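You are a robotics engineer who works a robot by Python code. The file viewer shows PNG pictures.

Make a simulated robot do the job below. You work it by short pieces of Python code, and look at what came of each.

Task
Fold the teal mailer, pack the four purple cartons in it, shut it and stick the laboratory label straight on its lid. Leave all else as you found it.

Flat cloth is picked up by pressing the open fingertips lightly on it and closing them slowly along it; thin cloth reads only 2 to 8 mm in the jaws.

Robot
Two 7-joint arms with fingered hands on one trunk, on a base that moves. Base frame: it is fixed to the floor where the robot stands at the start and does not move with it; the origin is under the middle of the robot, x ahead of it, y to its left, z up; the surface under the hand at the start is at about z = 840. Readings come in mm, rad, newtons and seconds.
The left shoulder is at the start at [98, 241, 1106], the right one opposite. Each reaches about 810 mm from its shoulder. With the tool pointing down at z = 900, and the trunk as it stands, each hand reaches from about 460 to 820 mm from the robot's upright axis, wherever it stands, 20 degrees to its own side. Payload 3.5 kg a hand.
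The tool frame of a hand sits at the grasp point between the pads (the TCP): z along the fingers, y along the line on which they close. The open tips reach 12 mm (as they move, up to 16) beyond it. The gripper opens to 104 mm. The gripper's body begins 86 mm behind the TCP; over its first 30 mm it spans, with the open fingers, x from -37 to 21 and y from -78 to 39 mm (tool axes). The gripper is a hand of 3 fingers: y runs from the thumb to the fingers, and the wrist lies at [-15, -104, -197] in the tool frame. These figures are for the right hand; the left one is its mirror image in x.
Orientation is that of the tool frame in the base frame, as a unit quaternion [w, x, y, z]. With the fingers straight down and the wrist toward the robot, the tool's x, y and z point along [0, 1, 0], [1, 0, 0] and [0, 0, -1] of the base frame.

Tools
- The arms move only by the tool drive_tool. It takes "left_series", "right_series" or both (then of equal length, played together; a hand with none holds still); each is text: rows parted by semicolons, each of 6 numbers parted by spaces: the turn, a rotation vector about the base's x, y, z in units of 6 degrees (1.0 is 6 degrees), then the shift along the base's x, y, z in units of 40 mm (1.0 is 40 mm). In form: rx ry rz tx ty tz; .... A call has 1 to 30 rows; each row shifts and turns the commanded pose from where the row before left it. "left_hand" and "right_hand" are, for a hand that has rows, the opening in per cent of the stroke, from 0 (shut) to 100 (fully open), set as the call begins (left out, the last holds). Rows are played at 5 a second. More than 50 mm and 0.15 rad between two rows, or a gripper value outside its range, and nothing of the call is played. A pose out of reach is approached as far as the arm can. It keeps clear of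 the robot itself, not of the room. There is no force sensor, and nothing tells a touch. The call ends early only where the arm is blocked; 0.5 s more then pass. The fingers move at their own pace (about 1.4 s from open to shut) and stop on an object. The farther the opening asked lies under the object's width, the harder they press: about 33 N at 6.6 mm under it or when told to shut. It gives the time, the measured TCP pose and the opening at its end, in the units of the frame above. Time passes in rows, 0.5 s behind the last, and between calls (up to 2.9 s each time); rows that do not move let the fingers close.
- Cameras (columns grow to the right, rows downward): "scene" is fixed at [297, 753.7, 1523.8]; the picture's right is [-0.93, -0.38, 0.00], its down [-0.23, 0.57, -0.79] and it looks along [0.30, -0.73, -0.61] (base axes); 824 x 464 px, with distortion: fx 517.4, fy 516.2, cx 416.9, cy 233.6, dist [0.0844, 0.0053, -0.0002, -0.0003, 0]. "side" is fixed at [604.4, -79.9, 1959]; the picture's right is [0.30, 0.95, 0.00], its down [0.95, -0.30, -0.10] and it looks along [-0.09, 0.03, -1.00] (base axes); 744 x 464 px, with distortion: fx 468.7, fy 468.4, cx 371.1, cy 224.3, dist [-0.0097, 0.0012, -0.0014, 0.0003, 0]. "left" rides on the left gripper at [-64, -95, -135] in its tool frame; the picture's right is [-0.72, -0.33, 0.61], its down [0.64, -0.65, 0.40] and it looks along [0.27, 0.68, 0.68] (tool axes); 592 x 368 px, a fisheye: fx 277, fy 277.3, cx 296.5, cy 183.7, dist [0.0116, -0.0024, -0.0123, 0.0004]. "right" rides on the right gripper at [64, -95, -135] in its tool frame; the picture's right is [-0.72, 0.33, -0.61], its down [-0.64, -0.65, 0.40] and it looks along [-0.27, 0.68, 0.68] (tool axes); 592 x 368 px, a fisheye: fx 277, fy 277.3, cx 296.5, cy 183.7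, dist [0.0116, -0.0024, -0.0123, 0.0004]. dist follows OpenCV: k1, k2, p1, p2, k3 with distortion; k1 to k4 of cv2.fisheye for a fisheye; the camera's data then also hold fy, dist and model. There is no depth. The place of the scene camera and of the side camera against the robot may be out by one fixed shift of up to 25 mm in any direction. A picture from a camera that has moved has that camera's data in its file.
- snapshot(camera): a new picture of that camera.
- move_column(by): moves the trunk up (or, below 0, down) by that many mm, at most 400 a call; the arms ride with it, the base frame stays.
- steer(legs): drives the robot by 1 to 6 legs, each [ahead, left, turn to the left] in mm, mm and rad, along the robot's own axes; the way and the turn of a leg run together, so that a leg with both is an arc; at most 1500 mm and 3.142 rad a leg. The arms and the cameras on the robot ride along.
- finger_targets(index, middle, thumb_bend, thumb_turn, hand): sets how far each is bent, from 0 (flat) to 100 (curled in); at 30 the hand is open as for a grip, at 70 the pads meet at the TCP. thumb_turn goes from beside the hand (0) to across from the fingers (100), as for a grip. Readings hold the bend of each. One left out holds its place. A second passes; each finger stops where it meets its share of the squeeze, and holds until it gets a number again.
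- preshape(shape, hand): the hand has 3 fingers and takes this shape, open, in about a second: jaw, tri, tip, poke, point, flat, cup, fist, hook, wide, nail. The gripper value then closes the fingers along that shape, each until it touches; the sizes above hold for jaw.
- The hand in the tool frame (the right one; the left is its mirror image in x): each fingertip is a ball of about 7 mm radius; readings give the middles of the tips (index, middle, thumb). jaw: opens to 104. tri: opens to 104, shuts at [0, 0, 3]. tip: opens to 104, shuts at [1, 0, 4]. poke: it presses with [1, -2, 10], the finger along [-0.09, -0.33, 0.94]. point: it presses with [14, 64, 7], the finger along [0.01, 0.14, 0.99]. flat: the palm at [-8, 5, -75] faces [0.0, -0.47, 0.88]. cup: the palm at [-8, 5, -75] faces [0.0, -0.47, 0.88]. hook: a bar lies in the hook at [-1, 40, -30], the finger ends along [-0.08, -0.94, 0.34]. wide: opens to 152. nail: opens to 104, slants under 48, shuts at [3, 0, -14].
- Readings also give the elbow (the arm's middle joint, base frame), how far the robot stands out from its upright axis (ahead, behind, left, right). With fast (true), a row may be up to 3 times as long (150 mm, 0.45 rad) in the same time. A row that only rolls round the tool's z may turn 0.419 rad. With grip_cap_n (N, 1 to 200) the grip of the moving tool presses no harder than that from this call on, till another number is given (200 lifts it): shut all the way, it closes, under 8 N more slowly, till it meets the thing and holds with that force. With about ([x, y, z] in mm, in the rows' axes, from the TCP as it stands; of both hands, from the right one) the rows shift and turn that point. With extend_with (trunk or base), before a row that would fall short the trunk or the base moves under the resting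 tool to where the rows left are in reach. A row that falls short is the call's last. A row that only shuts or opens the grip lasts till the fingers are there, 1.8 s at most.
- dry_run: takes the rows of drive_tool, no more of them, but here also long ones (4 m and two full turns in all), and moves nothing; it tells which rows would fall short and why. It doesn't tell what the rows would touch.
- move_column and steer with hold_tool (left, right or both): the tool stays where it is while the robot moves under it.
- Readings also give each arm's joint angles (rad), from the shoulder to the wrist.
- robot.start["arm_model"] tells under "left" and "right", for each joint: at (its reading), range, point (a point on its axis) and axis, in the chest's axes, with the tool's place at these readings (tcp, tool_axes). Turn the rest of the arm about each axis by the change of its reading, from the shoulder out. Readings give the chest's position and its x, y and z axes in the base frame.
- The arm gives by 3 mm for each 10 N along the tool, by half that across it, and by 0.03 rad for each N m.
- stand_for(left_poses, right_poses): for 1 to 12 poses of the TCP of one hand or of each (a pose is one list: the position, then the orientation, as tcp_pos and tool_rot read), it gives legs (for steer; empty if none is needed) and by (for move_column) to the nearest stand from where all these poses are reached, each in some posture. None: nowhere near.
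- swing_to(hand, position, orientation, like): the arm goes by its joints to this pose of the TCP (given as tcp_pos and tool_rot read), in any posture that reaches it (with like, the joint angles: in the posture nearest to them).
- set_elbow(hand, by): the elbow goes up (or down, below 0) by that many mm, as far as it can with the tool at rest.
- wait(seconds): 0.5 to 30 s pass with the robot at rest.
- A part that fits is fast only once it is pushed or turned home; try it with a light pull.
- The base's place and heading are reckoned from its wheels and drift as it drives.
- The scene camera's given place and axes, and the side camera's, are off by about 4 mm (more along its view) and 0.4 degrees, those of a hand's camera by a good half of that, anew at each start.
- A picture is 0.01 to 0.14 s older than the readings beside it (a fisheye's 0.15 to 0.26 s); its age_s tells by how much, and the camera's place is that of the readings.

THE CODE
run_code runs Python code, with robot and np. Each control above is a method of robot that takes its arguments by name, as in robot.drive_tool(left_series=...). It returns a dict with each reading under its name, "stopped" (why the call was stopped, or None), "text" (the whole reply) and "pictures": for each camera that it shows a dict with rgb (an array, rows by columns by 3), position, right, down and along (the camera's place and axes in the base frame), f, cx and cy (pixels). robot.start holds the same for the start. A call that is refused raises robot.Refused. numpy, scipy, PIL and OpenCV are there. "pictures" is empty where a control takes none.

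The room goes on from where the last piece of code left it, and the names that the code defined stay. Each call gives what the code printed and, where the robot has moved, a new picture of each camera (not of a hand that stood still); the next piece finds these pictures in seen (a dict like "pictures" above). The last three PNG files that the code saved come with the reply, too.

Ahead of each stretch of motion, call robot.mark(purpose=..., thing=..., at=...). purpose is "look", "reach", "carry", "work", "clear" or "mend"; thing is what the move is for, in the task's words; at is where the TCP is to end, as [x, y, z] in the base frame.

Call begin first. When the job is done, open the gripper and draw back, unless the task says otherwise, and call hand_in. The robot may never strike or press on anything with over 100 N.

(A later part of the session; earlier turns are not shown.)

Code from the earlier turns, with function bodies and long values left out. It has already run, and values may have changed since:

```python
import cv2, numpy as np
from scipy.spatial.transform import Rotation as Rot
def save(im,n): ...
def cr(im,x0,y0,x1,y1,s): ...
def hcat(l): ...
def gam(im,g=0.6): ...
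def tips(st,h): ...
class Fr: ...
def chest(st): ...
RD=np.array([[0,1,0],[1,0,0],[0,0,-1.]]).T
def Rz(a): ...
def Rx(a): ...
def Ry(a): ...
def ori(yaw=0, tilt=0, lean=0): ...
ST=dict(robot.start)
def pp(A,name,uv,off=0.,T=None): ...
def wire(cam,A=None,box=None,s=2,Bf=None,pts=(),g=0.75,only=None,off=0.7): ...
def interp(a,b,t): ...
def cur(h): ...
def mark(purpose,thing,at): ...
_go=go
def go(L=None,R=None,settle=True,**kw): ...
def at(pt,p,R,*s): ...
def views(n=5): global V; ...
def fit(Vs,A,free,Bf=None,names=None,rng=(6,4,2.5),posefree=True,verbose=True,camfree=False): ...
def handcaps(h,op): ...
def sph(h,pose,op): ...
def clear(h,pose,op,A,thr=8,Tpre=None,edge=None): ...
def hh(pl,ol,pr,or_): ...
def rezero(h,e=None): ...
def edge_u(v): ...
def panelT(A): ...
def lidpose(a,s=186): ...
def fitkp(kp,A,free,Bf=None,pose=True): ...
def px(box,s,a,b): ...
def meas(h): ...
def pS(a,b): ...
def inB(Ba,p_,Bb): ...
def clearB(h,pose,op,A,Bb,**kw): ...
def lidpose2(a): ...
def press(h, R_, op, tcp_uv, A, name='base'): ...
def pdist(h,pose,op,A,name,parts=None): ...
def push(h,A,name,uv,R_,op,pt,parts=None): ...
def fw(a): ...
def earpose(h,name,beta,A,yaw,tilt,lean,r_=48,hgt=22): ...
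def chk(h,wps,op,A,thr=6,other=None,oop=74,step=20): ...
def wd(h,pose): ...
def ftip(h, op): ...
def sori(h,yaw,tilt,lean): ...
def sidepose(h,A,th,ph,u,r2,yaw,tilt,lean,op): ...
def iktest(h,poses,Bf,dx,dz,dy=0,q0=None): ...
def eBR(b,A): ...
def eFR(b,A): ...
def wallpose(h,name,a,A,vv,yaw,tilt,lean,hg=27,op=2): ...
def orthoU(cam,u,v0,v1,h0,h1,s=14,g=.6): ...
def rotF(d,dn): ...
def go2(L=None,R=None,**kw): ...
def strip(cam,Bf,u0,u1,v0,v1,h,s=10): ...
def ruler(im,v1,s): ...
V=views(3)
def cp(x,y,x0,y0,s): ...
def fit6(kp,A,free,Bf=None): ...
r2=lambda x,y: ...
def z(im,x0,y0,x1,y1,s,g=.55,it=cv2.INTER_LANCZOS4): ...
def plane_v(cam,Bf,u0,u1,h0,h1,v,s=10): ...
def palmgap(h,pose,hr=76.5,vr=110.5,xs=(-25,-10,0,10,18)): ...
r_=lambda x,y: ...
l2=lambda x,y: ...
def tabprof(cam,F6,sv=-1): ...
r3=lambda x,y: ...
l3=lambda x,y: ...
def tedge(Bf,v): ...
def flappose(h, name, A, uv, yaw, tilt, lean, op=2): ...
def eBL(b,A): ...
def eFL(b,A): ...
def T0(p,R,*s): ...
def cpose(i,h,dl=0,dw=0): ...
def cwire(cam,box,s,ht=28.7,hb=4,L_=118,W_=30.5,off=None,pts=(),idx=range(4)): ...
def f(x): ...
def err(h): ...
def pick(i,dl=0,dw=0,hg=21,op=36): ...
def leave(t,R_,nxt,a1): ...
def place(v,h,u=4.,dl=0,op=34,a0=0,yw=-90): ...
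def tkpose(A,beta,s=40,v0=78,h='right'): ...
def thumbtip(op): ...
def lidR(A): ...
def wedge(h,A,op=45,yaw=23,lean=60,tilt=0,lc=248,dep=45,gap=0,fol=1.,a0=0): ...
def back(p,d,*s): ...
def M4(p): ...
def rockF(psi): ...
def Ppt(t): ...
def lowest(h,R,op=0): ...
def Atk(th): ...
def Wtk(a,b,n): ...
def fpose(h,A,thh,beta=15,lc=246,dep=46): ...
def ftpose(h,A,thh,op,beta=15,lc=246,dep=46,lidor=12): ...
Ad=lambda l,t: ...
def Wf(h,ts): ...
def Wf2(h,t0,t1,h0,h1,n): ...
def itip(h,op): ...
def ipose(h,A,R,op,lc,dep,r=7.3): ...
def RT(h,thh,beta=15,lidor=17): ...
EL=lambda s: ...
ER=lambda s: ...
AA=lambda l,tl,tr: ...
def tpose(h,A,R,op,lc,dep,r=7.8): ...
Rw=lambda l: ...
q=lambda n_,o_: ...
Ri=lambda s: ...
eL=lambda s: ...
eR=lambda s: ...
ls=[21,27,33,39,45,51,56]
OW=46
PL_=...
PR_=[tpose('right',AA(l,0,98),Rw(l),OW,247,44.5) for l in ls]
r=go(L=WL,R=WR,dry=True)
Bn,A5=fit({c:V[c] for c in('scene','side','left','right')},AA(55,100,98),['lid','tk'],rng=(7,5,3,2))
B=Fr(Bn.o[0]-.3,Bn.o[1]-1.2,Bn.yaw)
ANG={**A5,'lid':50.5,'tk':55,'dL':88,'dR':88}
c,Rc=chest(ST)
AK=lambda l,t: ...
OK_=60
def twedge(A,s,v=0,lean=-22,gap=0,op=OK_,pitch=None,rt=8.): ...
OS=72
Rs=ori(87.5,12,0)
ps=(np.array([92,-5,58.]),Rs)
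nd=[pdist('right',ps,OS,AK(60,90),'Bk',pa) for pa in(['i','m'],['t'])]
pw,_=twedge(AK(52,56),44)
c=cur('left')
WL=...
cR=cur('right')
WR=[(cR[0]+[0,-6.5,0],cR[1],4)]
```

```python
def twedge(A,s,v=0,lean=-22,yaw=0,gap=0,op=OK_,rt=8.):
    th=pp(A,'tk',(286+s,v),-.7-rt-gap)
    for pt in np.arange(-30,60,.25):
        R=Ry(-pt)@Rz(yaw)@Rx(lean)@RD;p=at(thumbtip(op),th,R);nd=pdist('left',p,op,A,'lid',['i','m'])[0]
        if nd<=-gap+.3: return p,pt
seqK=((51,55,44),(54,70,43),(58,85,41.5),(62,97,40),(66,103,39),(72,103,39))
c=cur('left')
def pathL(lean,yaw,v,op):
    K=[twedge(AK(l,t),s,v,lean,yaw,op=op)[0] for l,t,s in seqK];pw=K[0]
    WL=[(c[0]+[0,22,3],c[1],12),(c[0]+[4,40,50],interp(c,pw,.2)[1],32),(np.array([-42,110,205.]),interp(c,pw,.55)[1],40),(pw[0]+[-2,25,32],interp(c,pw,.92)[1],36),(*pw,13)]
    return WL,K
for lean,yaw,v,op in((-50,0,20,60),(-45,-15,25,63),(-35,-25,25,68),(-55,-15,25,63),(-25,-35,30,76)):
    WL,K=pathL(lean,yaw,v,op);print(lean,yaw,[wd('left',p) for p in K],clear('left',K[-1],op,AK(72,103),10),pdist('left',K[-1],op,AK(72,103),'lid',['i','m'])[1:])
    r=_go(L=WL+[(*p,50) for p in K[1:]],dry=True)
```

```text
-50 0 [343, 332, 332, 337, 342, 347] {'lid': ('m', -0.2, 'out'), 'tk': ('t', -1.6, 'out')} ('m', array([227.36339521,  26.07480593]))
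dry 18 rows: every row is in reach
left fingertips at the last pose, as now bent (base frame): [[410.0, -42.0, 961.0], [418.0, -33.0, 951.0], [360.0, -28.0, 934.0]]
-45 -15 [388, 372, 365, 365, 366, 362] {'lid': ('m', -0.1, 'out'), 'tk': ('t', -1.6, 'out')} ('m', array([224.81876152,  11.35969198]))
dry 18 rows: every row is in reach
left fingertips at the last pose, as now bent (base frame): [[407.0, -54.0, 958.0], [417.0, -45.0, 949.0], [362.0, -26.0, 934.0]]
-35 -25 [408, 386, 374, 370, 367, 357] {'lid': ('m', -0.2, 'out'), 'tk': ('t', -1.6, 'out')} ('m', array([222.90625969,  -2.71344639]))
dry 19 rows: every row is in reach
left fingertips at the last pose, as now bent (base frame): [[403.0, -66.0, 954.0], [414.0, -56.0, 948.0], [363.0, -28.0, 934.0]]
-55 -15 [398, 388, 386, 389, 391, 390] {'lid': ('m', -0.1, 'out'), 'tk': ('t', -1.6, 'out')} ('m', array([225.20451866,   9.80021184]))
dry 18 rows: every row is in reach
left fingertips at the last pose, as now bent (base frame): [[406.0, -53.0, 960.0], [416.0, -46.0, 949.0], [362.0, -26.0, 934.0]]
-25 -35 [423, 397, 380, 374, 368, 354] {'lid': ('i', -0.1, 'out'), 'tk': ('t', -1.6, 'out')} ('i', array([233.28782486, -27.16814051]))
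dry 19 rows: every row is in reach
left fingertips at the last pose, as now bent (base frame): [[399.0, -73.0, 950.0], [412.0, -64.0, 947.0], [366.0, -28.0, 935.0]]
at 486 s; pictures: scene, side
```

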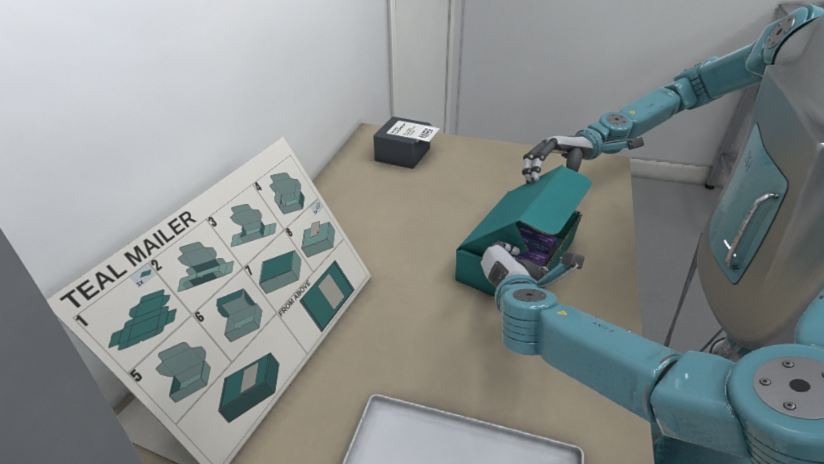

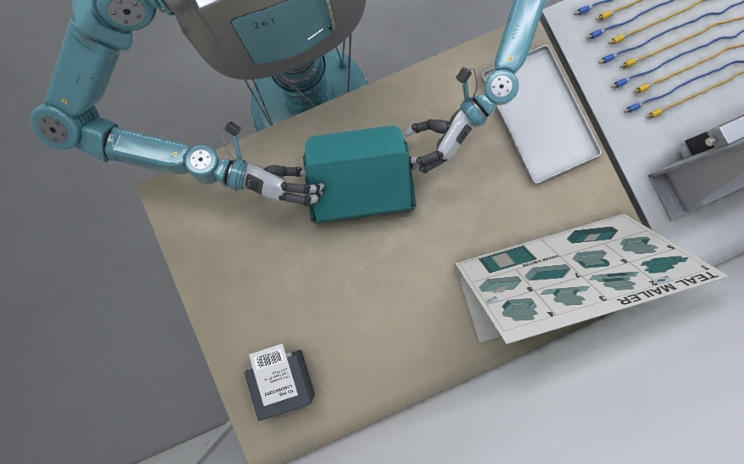

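```python
OK_=63;LE,YA,VV=-45,-15,12
WL,K=pathL(LE,YA,VV,OK_);pw=K[0];WL[-1]=(pw[0]-[.5,-2.5,1.5],pw[1],13)
cR=cur('right')
WS=[(cR[0]+[6,-32,10],cR[1],14),(np.array([55,-120,150.]),interp(cR,ps,.4)[1],36),(np.array([100,-45,122.]),interp(cR,ps,.85)[1],38),(ps[0]+[6,0,18],Rs,32),(*ps,10)]
chk('right',WS,lambda t:min(72,46+60*t),ANG,thr=8,other=pw,oop=63)
r=go(R=WS,dry=True)
chk('left',WL,lambda t:min(63,44+60*t),ANG,thr=8,other=cur('right'),oop=46)
WR=[(cR[0]+[0,-6.5,0],cR[1],4)]
r=go(L=WL,R=WR,dry=True);assert 'every row is in reach' in r['text']
mark('reach','teal mailer tuck flap',pw[0])
go(L=WL,R=WR,lh=60,hold=1,pad='hold')
views(3)
Bn,A5=fit({c:V[c] for c in('scene','side','left','right')},AK(51,55),['lid','tk'],rng=(7,5,3,2))
save(hcat([wire(V['scene'],A5,box=(400,60,660,340),s=3,Bf=Bn),wire(V['side'],A5,box=(250,60,480,280),s=3.5,Bf=Bn)]),'a.png')
save(hcat([wire(V['left'],A5,s=1.6,Bf=Bn),wire(V['right'],A5,s=1.6,g=.6,Bf=Bn)]),'b2.png')
```

```text
chk 15 {'lid': (('i', -2.6, 'out'), [-1.0, -106.0, 122.0]), 'dR': (('t', -0.7, 'out'), [-1.0, -106.0, 122.0]), 'Bk': (('t', 0.4, 'out'), [92.0, -5.0, 58.0])}
dry 15 rows: every row is in reach
right fingertips at the last pose, as now bent (base frame): [[508.0, -47.0, 903.0], [524.0, -51.0, 903.0], [500.0, -109.0, 891.0]]
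chk 13 {'dL': (('i', 2.4, 'out'), [-55.0, 130.0, 106.0]), 'lid': (('m', -2.5, 'out'), [-32.0, 6.0, 167.0]), 'tk': (('t', -4.1, 'out'), [-32.0, 6.0, 167.0])}
dry 13 rows: every row is in reach
left fingertips at the last pose, as now bent (base frame): [[409.0, -65.0, 1005.0], [413.0, -55.0, 994.0], [358.0, -36.0, 1008.0]]
right fingertips at the last pose, as now bent (base frame): [[416.0, -144.0, 981.0], [427.0, -152.0, 970.0], [371.0, -164.0, 941.0]]
left err [ 0.7 -3.   2. ] [-0.5 -0.1 -0.4] fkerr [ 2.  -2.9  1.7] ft [[-6.0, 38.1, 2.9], [11.2, 38.2, 3.9], [-0.9, -39.6, 3.2]]
left tcp [-31.4   3.  168.5] open 62.1 tips [[3.7, -13.2, 166.9], [5.3, -2.3, 153.6], [-70.3, 10.7, 171.2]] q [2.124, 0.599, -2.354, 1.895, -0.099, 0.244, 2.862]
right err [ 0.5 -3.2  1.9] [ 0.4  0.  -0.2] fkerr [ 0.8 -3.1  2. ] ft [[6.2, 30.5, 3.9], [-10.7, 28.7, 4.1], [-0.7, -29.3, 3.2]]
right tcp [  -2.7 -105.3  120.7] open 43.2 tips [[14.6, -87.6, 140.0], [25.1, -94.2, 128.5], [-23.1, -114.6, 101.6]] q [0.412, 1.014, -0.843, 2.135, -0.873, -0.038, 2.4]
shift [-0.9  1.3] dyaw -0.83 {'lid': 51.9, 'tk': 53.1} {'scene': (295, [-0.1, -0.1, -1.9]), 'side': (253, [0.8, 0.4, 0.3]), 'left': (97, [-0.7, -0.4, -0.2]), 'right': (158, [-0.8, -3.5, 1.6])} rms 1.14
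at 489 s; pictures: scene, right, left, side, a.png, b2.png
```

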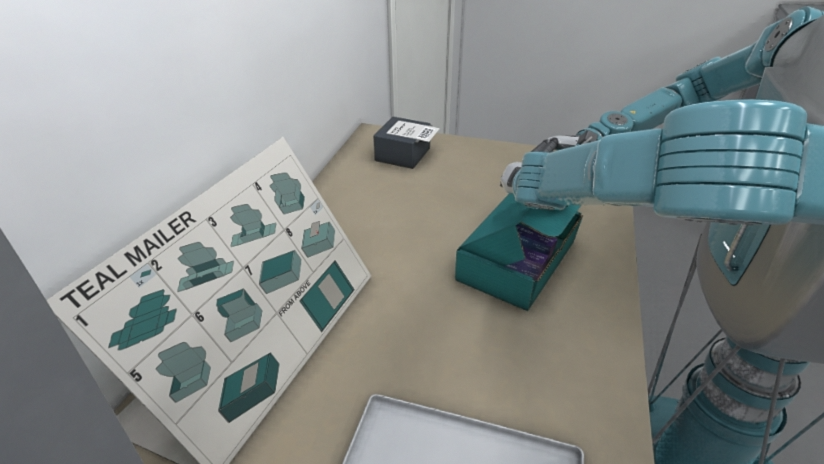

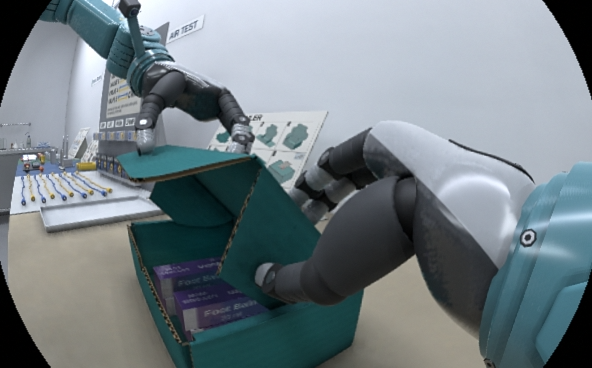

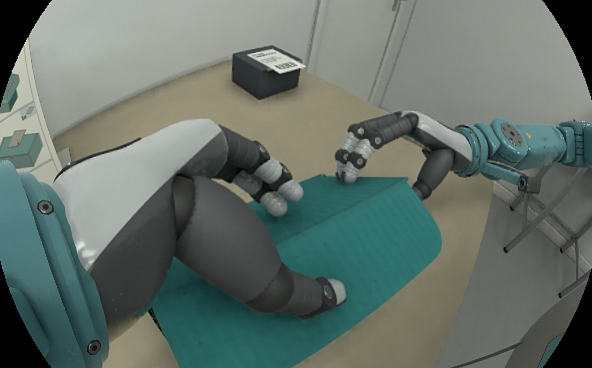

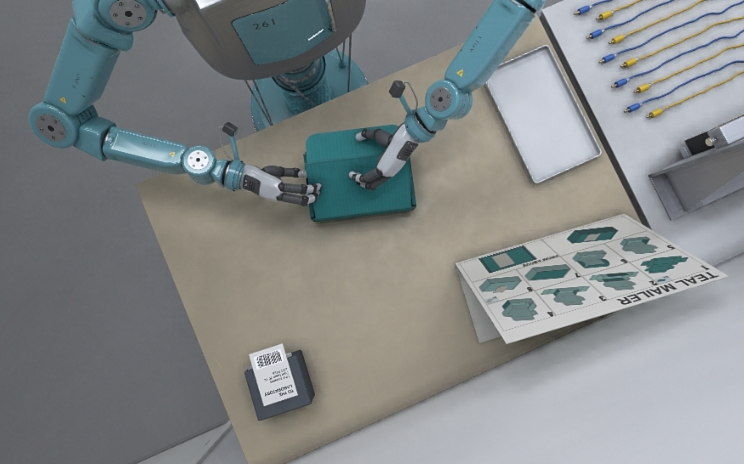

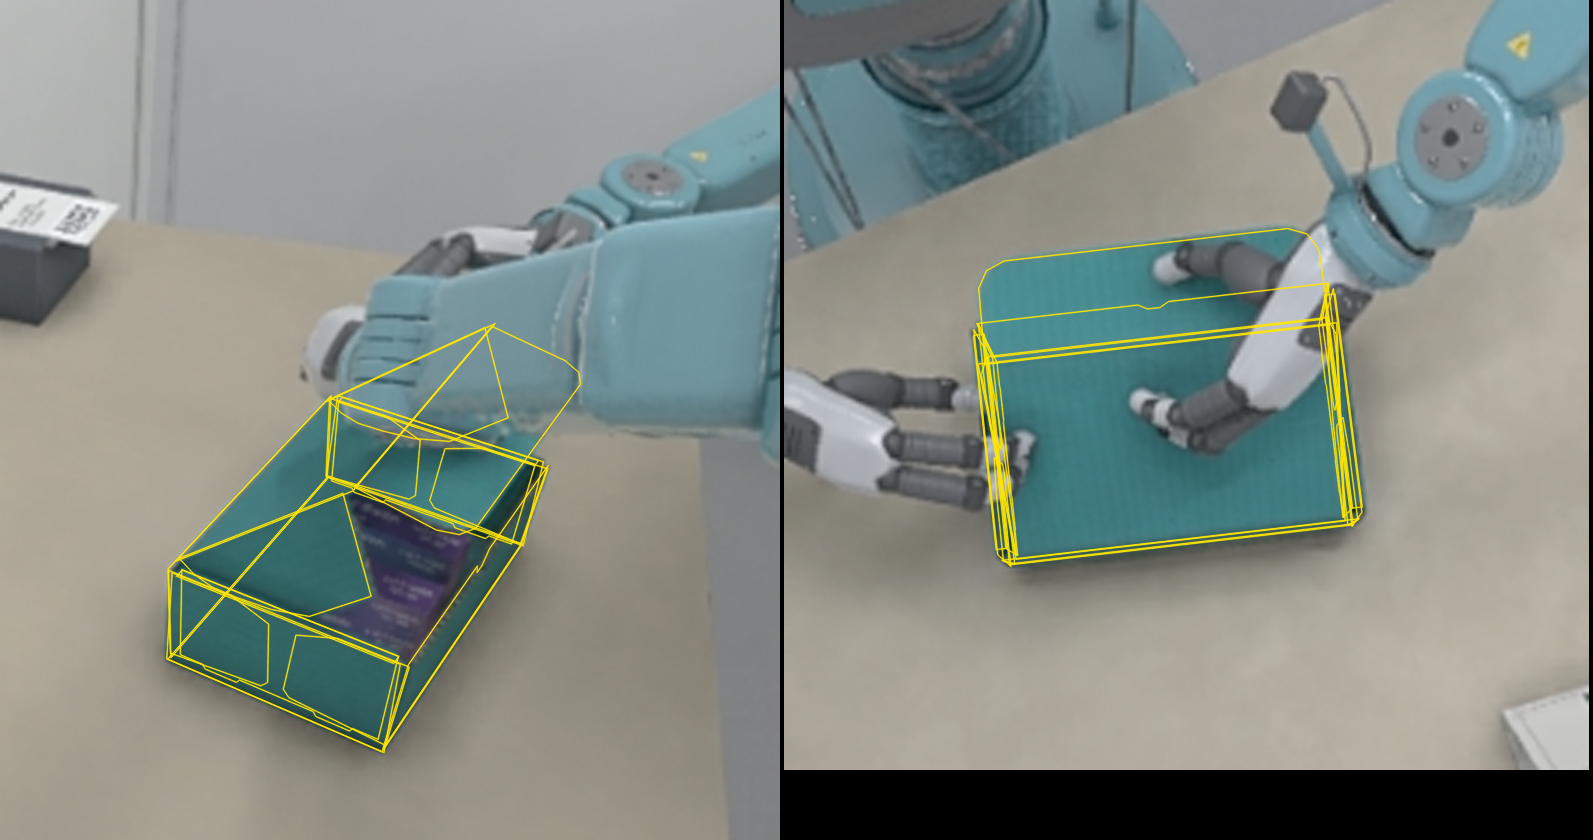

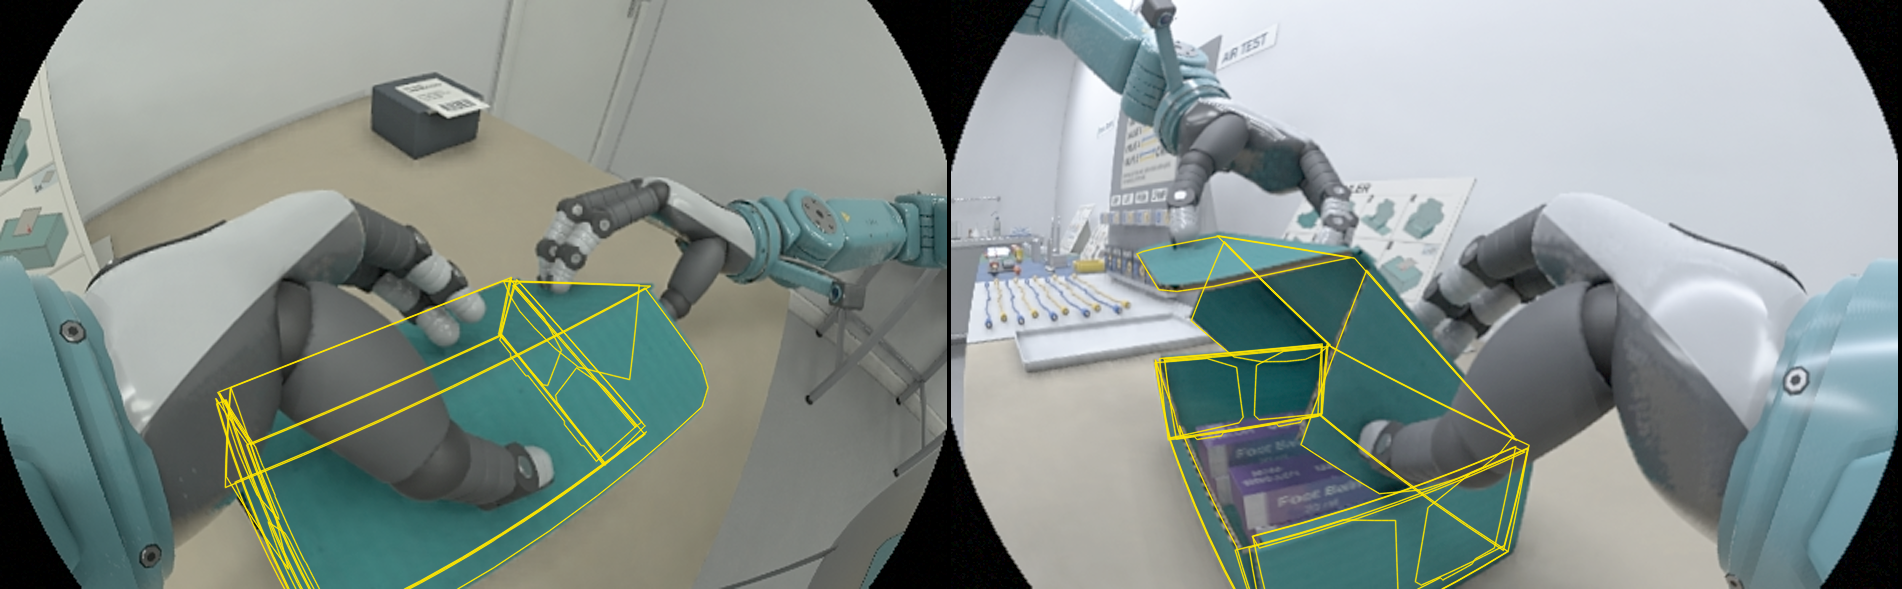

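```python
B=Fr(Bn.o[0]-.3,Bn.o[1]-1.0,Bn.yaw);ANG={**ANG,'lid':51.5,'tk':54}
cR=cur('right');ps=(np.array([93,2,56.]),Rs)
WS=[(cR[0]+[8,-30,10],cR[1],14),(np.array([58,-122,148.]),interp(cR,ps,.4)[1],36),(np.array([102,-42,120.]),interp(cR,ps,.85)[1],38),(ps[0]+[7,0,18],Rs,32),(*ps,10)]
chk('right',WS,lambda t:min(72,44+60*t),ANG,thr=8,other=cur('left'),oop=63)
r=go(R=WS,dry=True);assert 'every row is in reach' in r['text']
mark('reach','teal mailer back wall',ps[0])
go(R=WS[:1],hold=0,quiet=True)
go(R=WS[1:],rh=69,hold=1)
views(3)
Bn,A5=fit({c:V[c] for c in('scene','side','left','right')},ANG,['lid','tk'],rng=(5,3,2))
save(hcat([wire(V['scene'],A5,box=(400,60,660,340),s=3,Bf=Bn),wire(V['side'],A5,box=(250,60,480,280),s=3.5,Bf=Bn)]),'a.png')
save(hcat([wire(V['left'],A5,s=1.6,Bf=Bn),wire(V['right'],A5,s=1.6,g=.6,Bf=Bn)]),'b2.png')
```

```text
chk 15 {'lid': (('i', 0.1, 'out'), [2.0, -112.0, 122.0]), 'dR': (('m', 2.7, 'in'), [2.0, -112.0, 122.0]), 'Bk': (('i', 1.4, 'out'), [93.0, 2.0, 56.0])}
dry 15 rows: every row is in reach
right fingertips at the last pose, as now bent (base frame): [[508.0, -43.0, 901.0], [525.0, -48.0, 901.0], [500.0, -100.0, 889.0]]
right err [ 1.1 -2.8  1.8] [ 0.1  0.3 -0.4] fkerr [ 1.  -3.7  2.7] ft [[5.5, 42.6, 3.6], [-10.6, 43.1, 4.4], [-0.6, -44.1, 2.5]]
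right tcp [94.1 -0.8 57.8] open 71.3 tips [[90.8, 41.9, 63.2], [106.9, 41.7, 62.5], [92.5, -43.3, 46.1]] q [1.395, 0.496, -1.566, 1.386, -1.386, 0.597, 2.587]
shift [-0.1  1.4] dyaw 0.3 {'lid': 50.0, 'tk': 56.4} {'scene': (255, [0.0, -0.0, -0.1]), 'side': (191, [0.1, -0.0, 0.7]), 'left': (109, [-1.3, 0.1, -0.7]), 'right': (58, [-0.6, 0.3, 0.2])} rms 1.04
at 493 s; pictures: scene, right, side, a.png, b2.png
```

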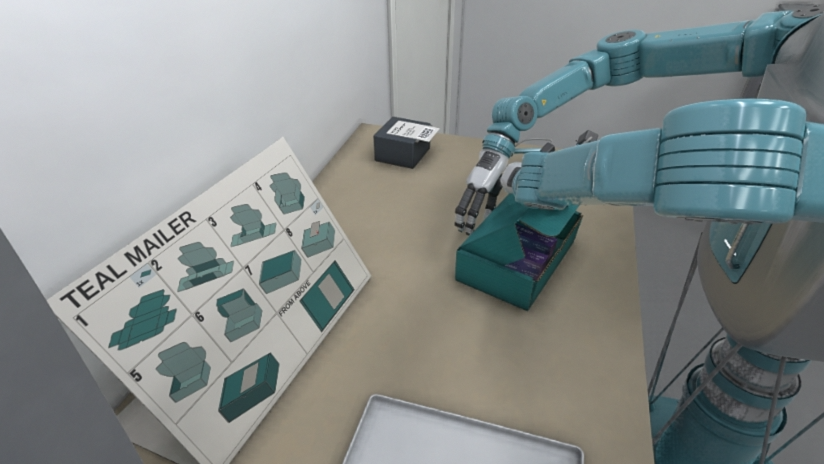

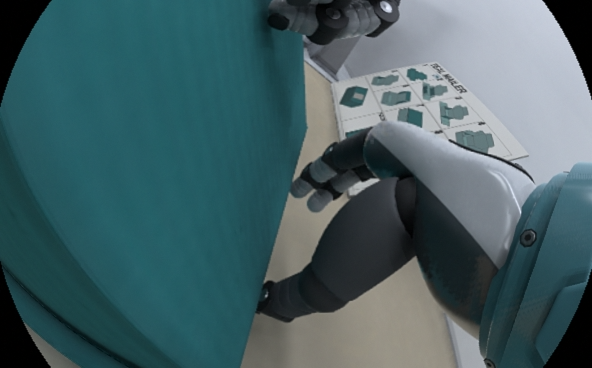

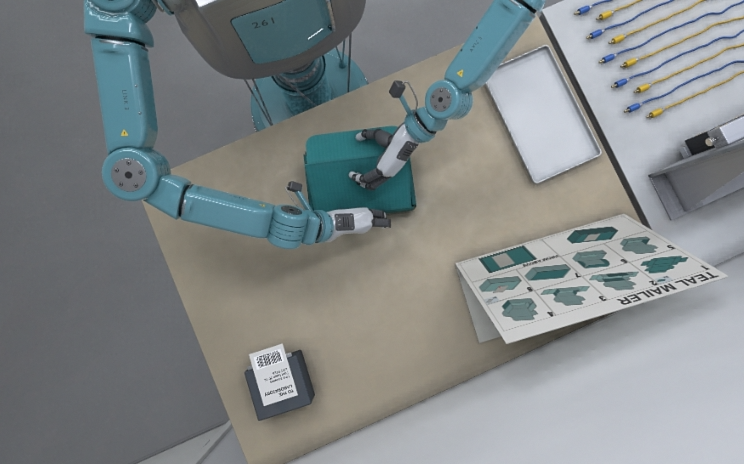

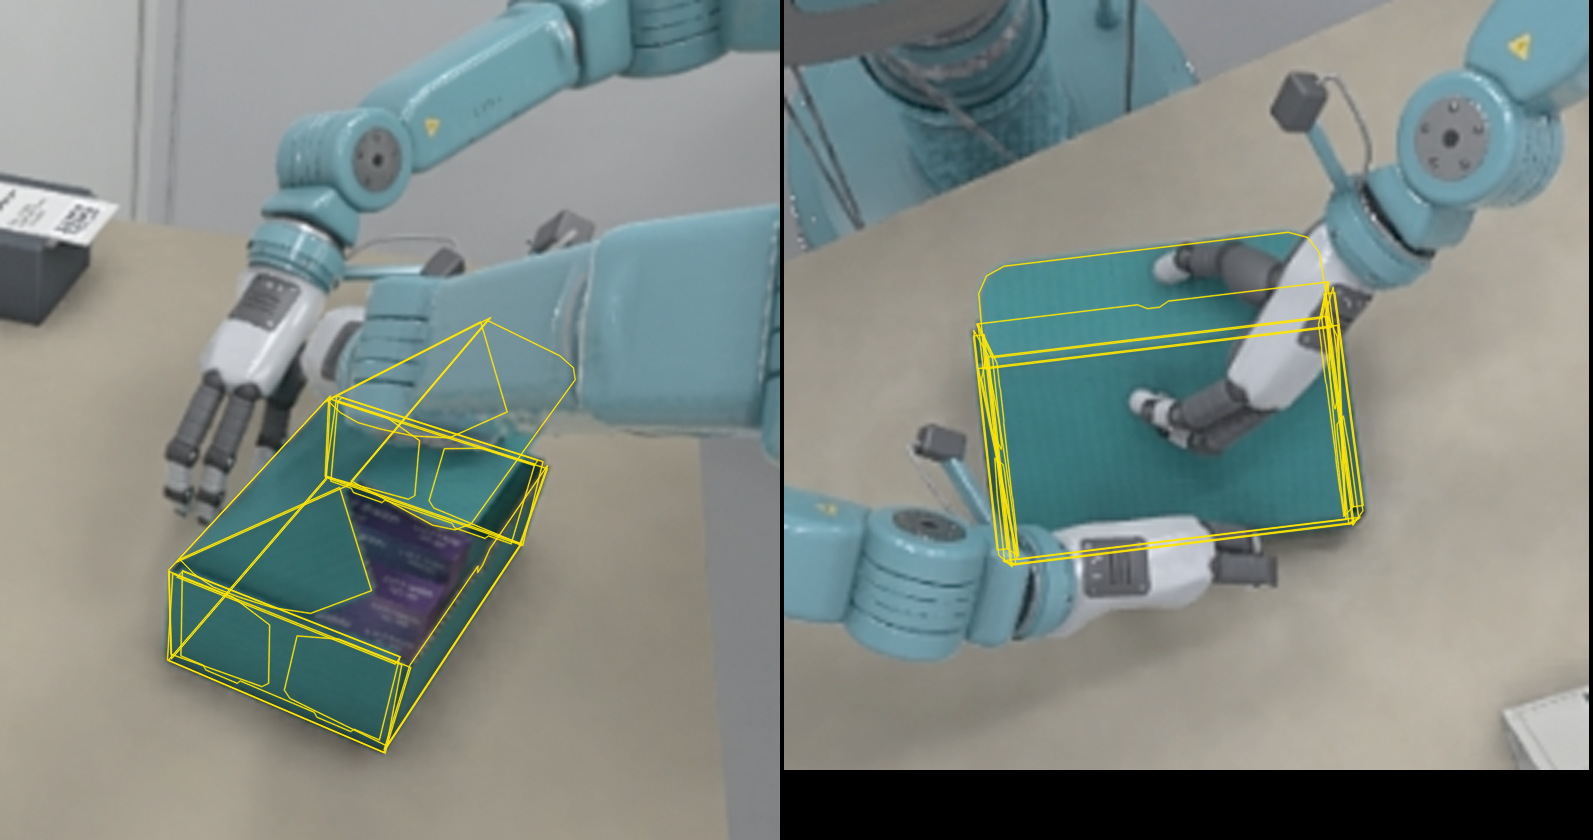

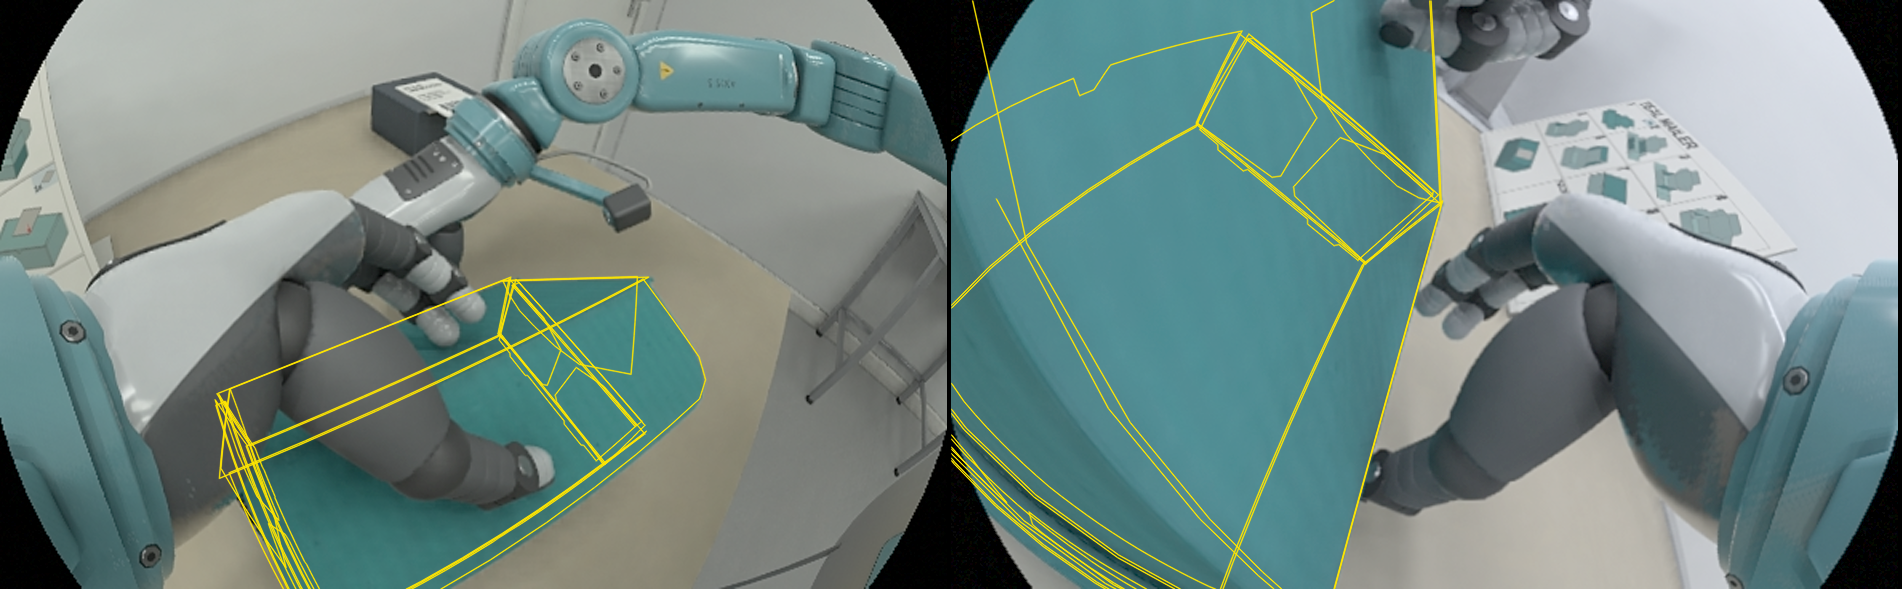

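```python
seqK=((53,62,44),(55,71,43),(57,80,42),(59,88,41),(61,95,40),(63,100,39.5),(64.5,104,39))
K=[twedge(AK(l,t),s,VV,LE,YA,op=62.5)[0] for l,t,s in seqK]
WL=[(p[0]-[.3,-2.8,2.2],p[1],50) for p in K];cR=cur('right');WR=[(cR[0]+[-3.5,0,0],cR[1],2)]
r=go(L=WL,R=WR,dry=True);assert 'every row is in reach' in r['text']
mark('work','teal mailer tuck flap',WL[-1][0])
go(L=WL,R=WR,hold=0,pad='hold')
views(3)
Bn,A5=fit({c:V[c] for c in('scene','side','left','right')},AK(64,100),['lid','tk','Bk','F'],rng=(6,4,2))
save(hcat([wire(V['scene'],A5,box=(420,140,640,340),s=4,Bf=Bn),wire(V['side'],A5,box=(270,80,460,260),s=4.4,Bf=Bn)]),'a.png')
save(hcat([wire(V['left'],A5,s=1.6,Bf=Bn),gam(cr(V['left']['rgb'],0,0,592,368,1.6),.6)]),'b2.png')
```

```text
dry 7 rows: every row is in reach
left fingertips at the last pose, as now bent (base frame): [[419.0, -68.0, 970.0], [427.0, -59.0, 958.0], [355.0, -31.0, 946.0]]
right fingertips at the last pose, as now bent (base frame): [[508.0, -31.0, 903.0], [525.0, -34.0, 904.0], [493.0, -114.0, 886.0]]
left err [-0.1 -4.2  0.9] [-0.4  0.  -0.3] fkerr [ 0.  -4.8  2.3] ft [[-6.0, 38.1, 2.9], [11.2, 38.2, 3.9], [-1.4, -41.2, 2.7]]
left tcp [-28.3   2.1 119.4] open 63.1 tips [[5.0, -13.9, 130.8], [11.4, -3.0, 119.2], [-67.1, 10.1, 107.8]] q [1.684, 0.792, -2.054, 1.974, -0.344, -0.028, 2.498]
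right err [ 0.2 -2.9  3.4] [ 0.2  0.3 -0.3] fkerr [-0.3 -2.9  2.3] ft [[5.5, 42.6, 3.6], [-10.6, 43.1, 4.4], [-0.6, -44.1, 2.5]]
right tcp [89.7 -0.9 59.4] open 71.5 tips [[86.3, 41.7, 64.9], [102.4, 41.6, 64.2], [88.1, -43.5, 47.6]] q [1.396, 0.499, -1.573, 1.403, -1.398, 0.59, 2.606]
shift [2.8 1.3] dyaw 0.15 {'lid': 63.1, 'tk': 95.9, 'Bk': 87.1, 'F': 84.3} {'scene': (215, [-0.2, -0.0, 0.0]), 'side': (168, [0.2, 0.1, 0.1]), 'left': (182, [-0.8, -0.7, 0.3]), 'right': (39, [1.1, -0.0, 2.3])} rms 0.92
at 495 s; pictures: scene, right, left, side, a.png, b2.png
```

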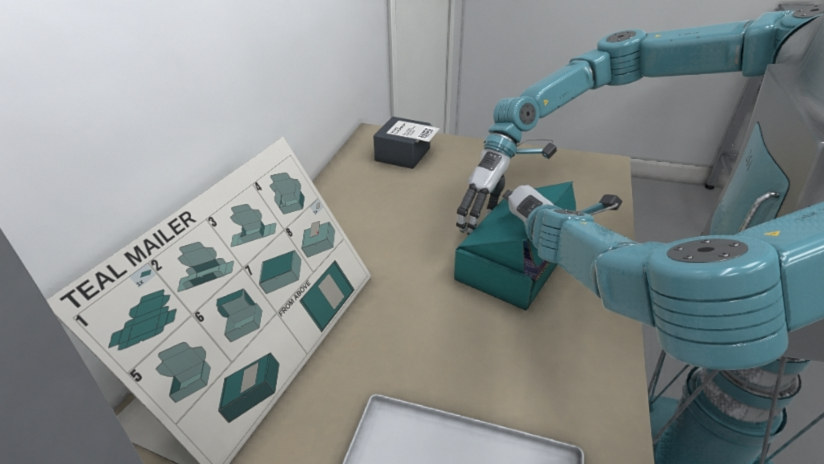

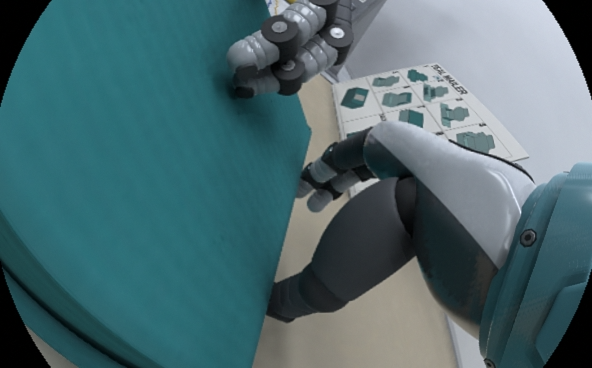

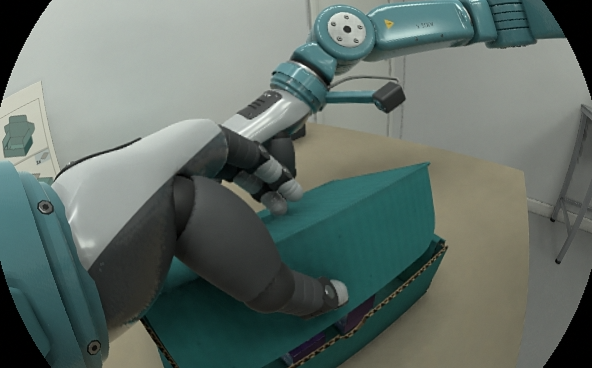

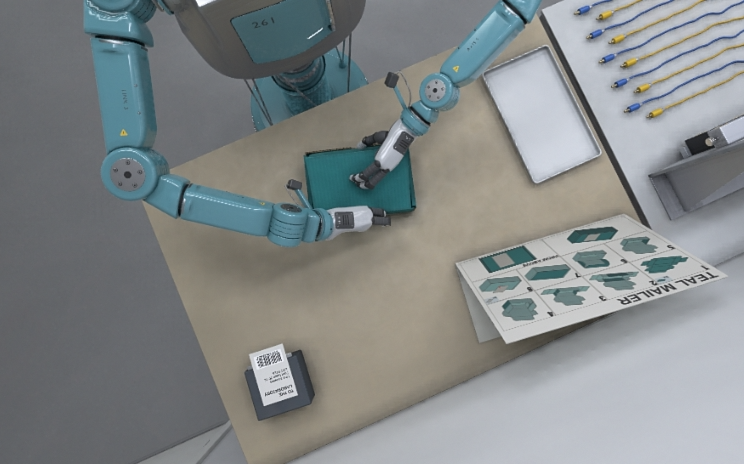

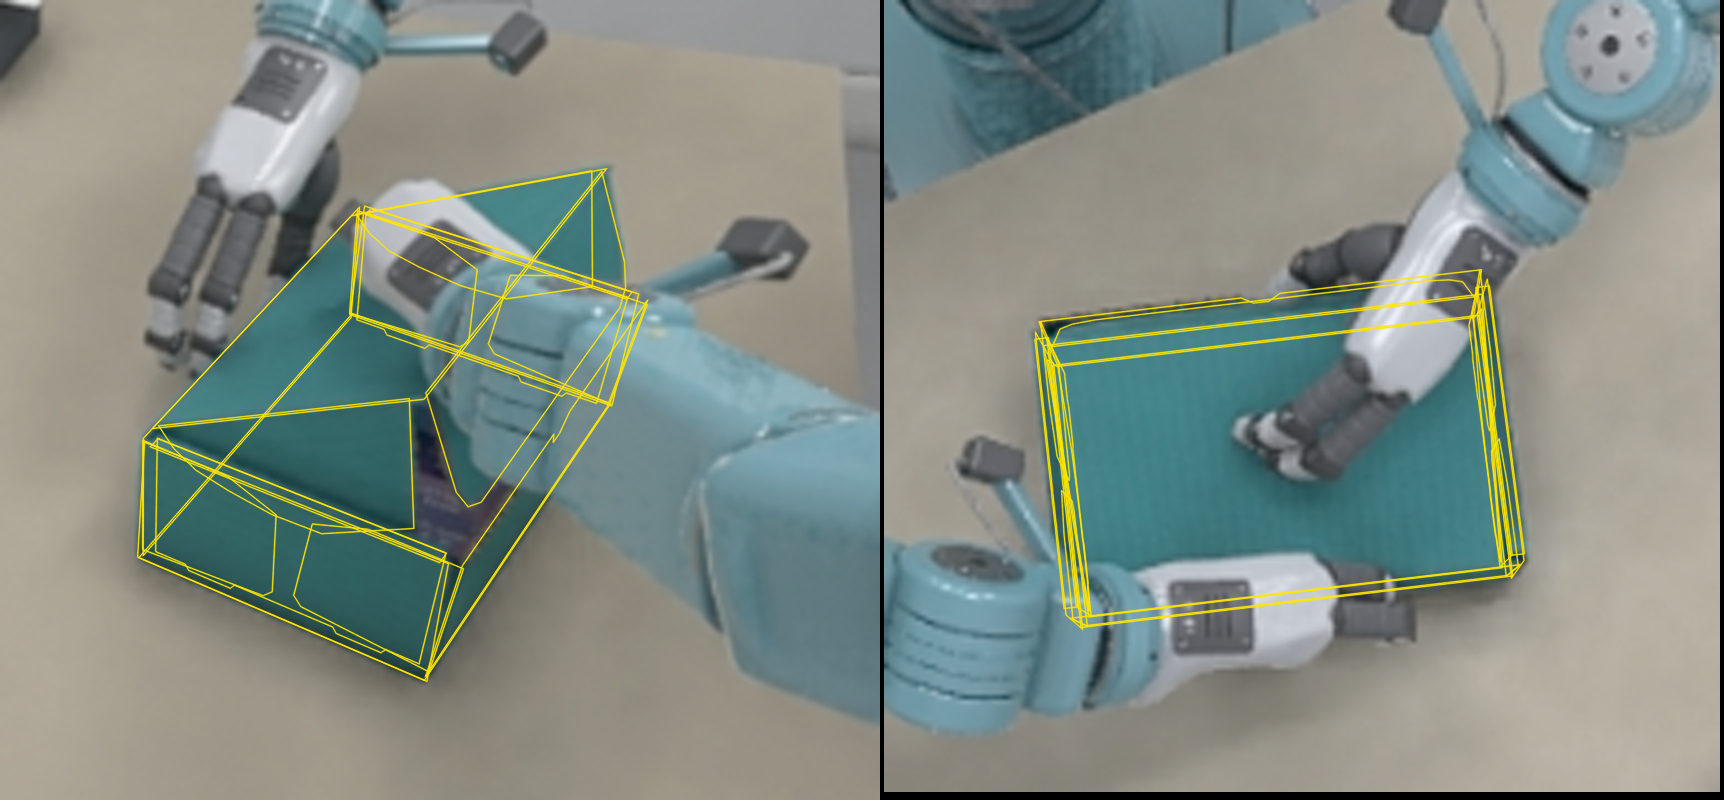

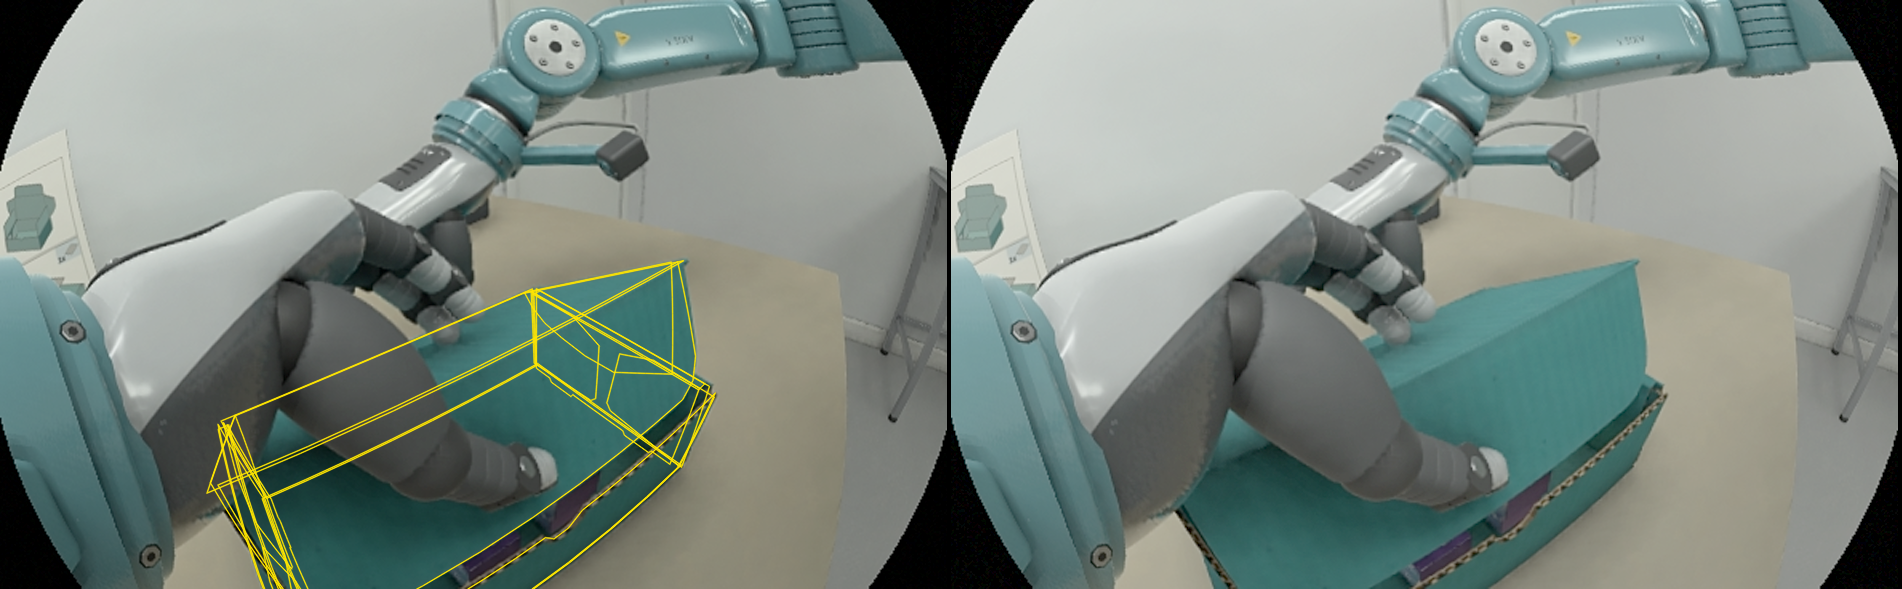

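```python
B=Fr(Bn.o[0]-.3,Bn.o[1]-1.0,Bn.yaw);ANG={**A5}
print(pp(ANG,'tk',(351,0),-1.5).round(1),pp(ANG,'F',(-143.5,50),0).round(1))
Tt=np.linalg.inv(panelT(ANG)['tk']);tq_=(Tt@[*B.l(tips(ST,'left')[2]),1])[:3];print('thumb on tuck',tq_.round(1))
s0=tq_[0]-286
k0=twedge(AK(63.1,95.9),s0,VV,LE,YA,op=62.5)[0];c=cur('left');dR_=c[1]@k0[1].T
print((c[0]-k0[0]).round(1),np.degrees(Rot.from_matrix(dR_).as_rotvec()).round(1))
K=[twedge(AK(l,t),s0,VV,LE,YA,op=62.5)[0] for l,t in((64,99),(66,100),(68.5,100),(71,100))]
WL=[(p[0]+c[0]-k0[0],dR_@p[1],50) for p in K]
print([pp(AK(l,t),'tk',(351,0),-1.5).round(1).tolist() for l,t in((64,99),(66,100),(68.5,100),(71,100))],clear('left',WL[-1],62.5,AK(71,100),10))
go(L=WL,hold=0)
views(3)
Bn,A5=fit({c:V[c] for c in('scene','side','left','right')},AK(71,100),['lid','tk','Bk','F'],rng=(5,3,2))
save(hcat([z(V['scene']['rgb'],420,140,640,340,4,.7),z(V['left']['rgb'],200,120,500,368,3.2,.6)]),'a.png')
```

```text
[-75.3   0.   84.9] [-79.5  50.   72.7]
thumb on tuck [327.8  10.1  -3.7]
[ 5.6  2.6 -3.9] [ 0.   2.5 -0.2]
[[-72.2, 0.0, 81.1], [-71.3, 0.0, 75.6], [-71.3, 0.0, 69.2], [-71.0, 0.0, 62.7]] {'F': ('t', 7.2, 'in'), 'lid': ('m', -3.1, 'out'), 'tk': ('t', -6.9, 'out')}
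left err [-0.  -3.3  2.4] [-0.2  0.3 -0.6] fkerr [-1.2 -5.2  1.2] ft [[-6.0, 38.1, 2.9], [11.0, 39.7, 4.6], [0.9, -39.7, 3.0]]
left tcp [-34.    2.9 103.9] open 61.5 tips [[-2.7, -13.4, 119.9], [6.6, -3.5, 109.4], [-68.3, 12.2, 86.1]] q [1.424, 0.855, -1.848, 1.981, -0.485, -0.054, 2.368]
shift [0.2 1.8] dyaw -0.38 {'lid': 71.1, 'tk': 102.6, 'Bk': 87.8, 'F': 84.4} {'scene': (238, [0.1, -0.0, 1.0]), 'side': (182, [-0.1, 0.1, 0.1]), 'left': (209, [-1.1, -1.8, 0.7]), 'right': (44, [3.4, -0.0, 1.6])} rms 0.98
at 497 s; pictures: scene, right, left, side, a.png
```

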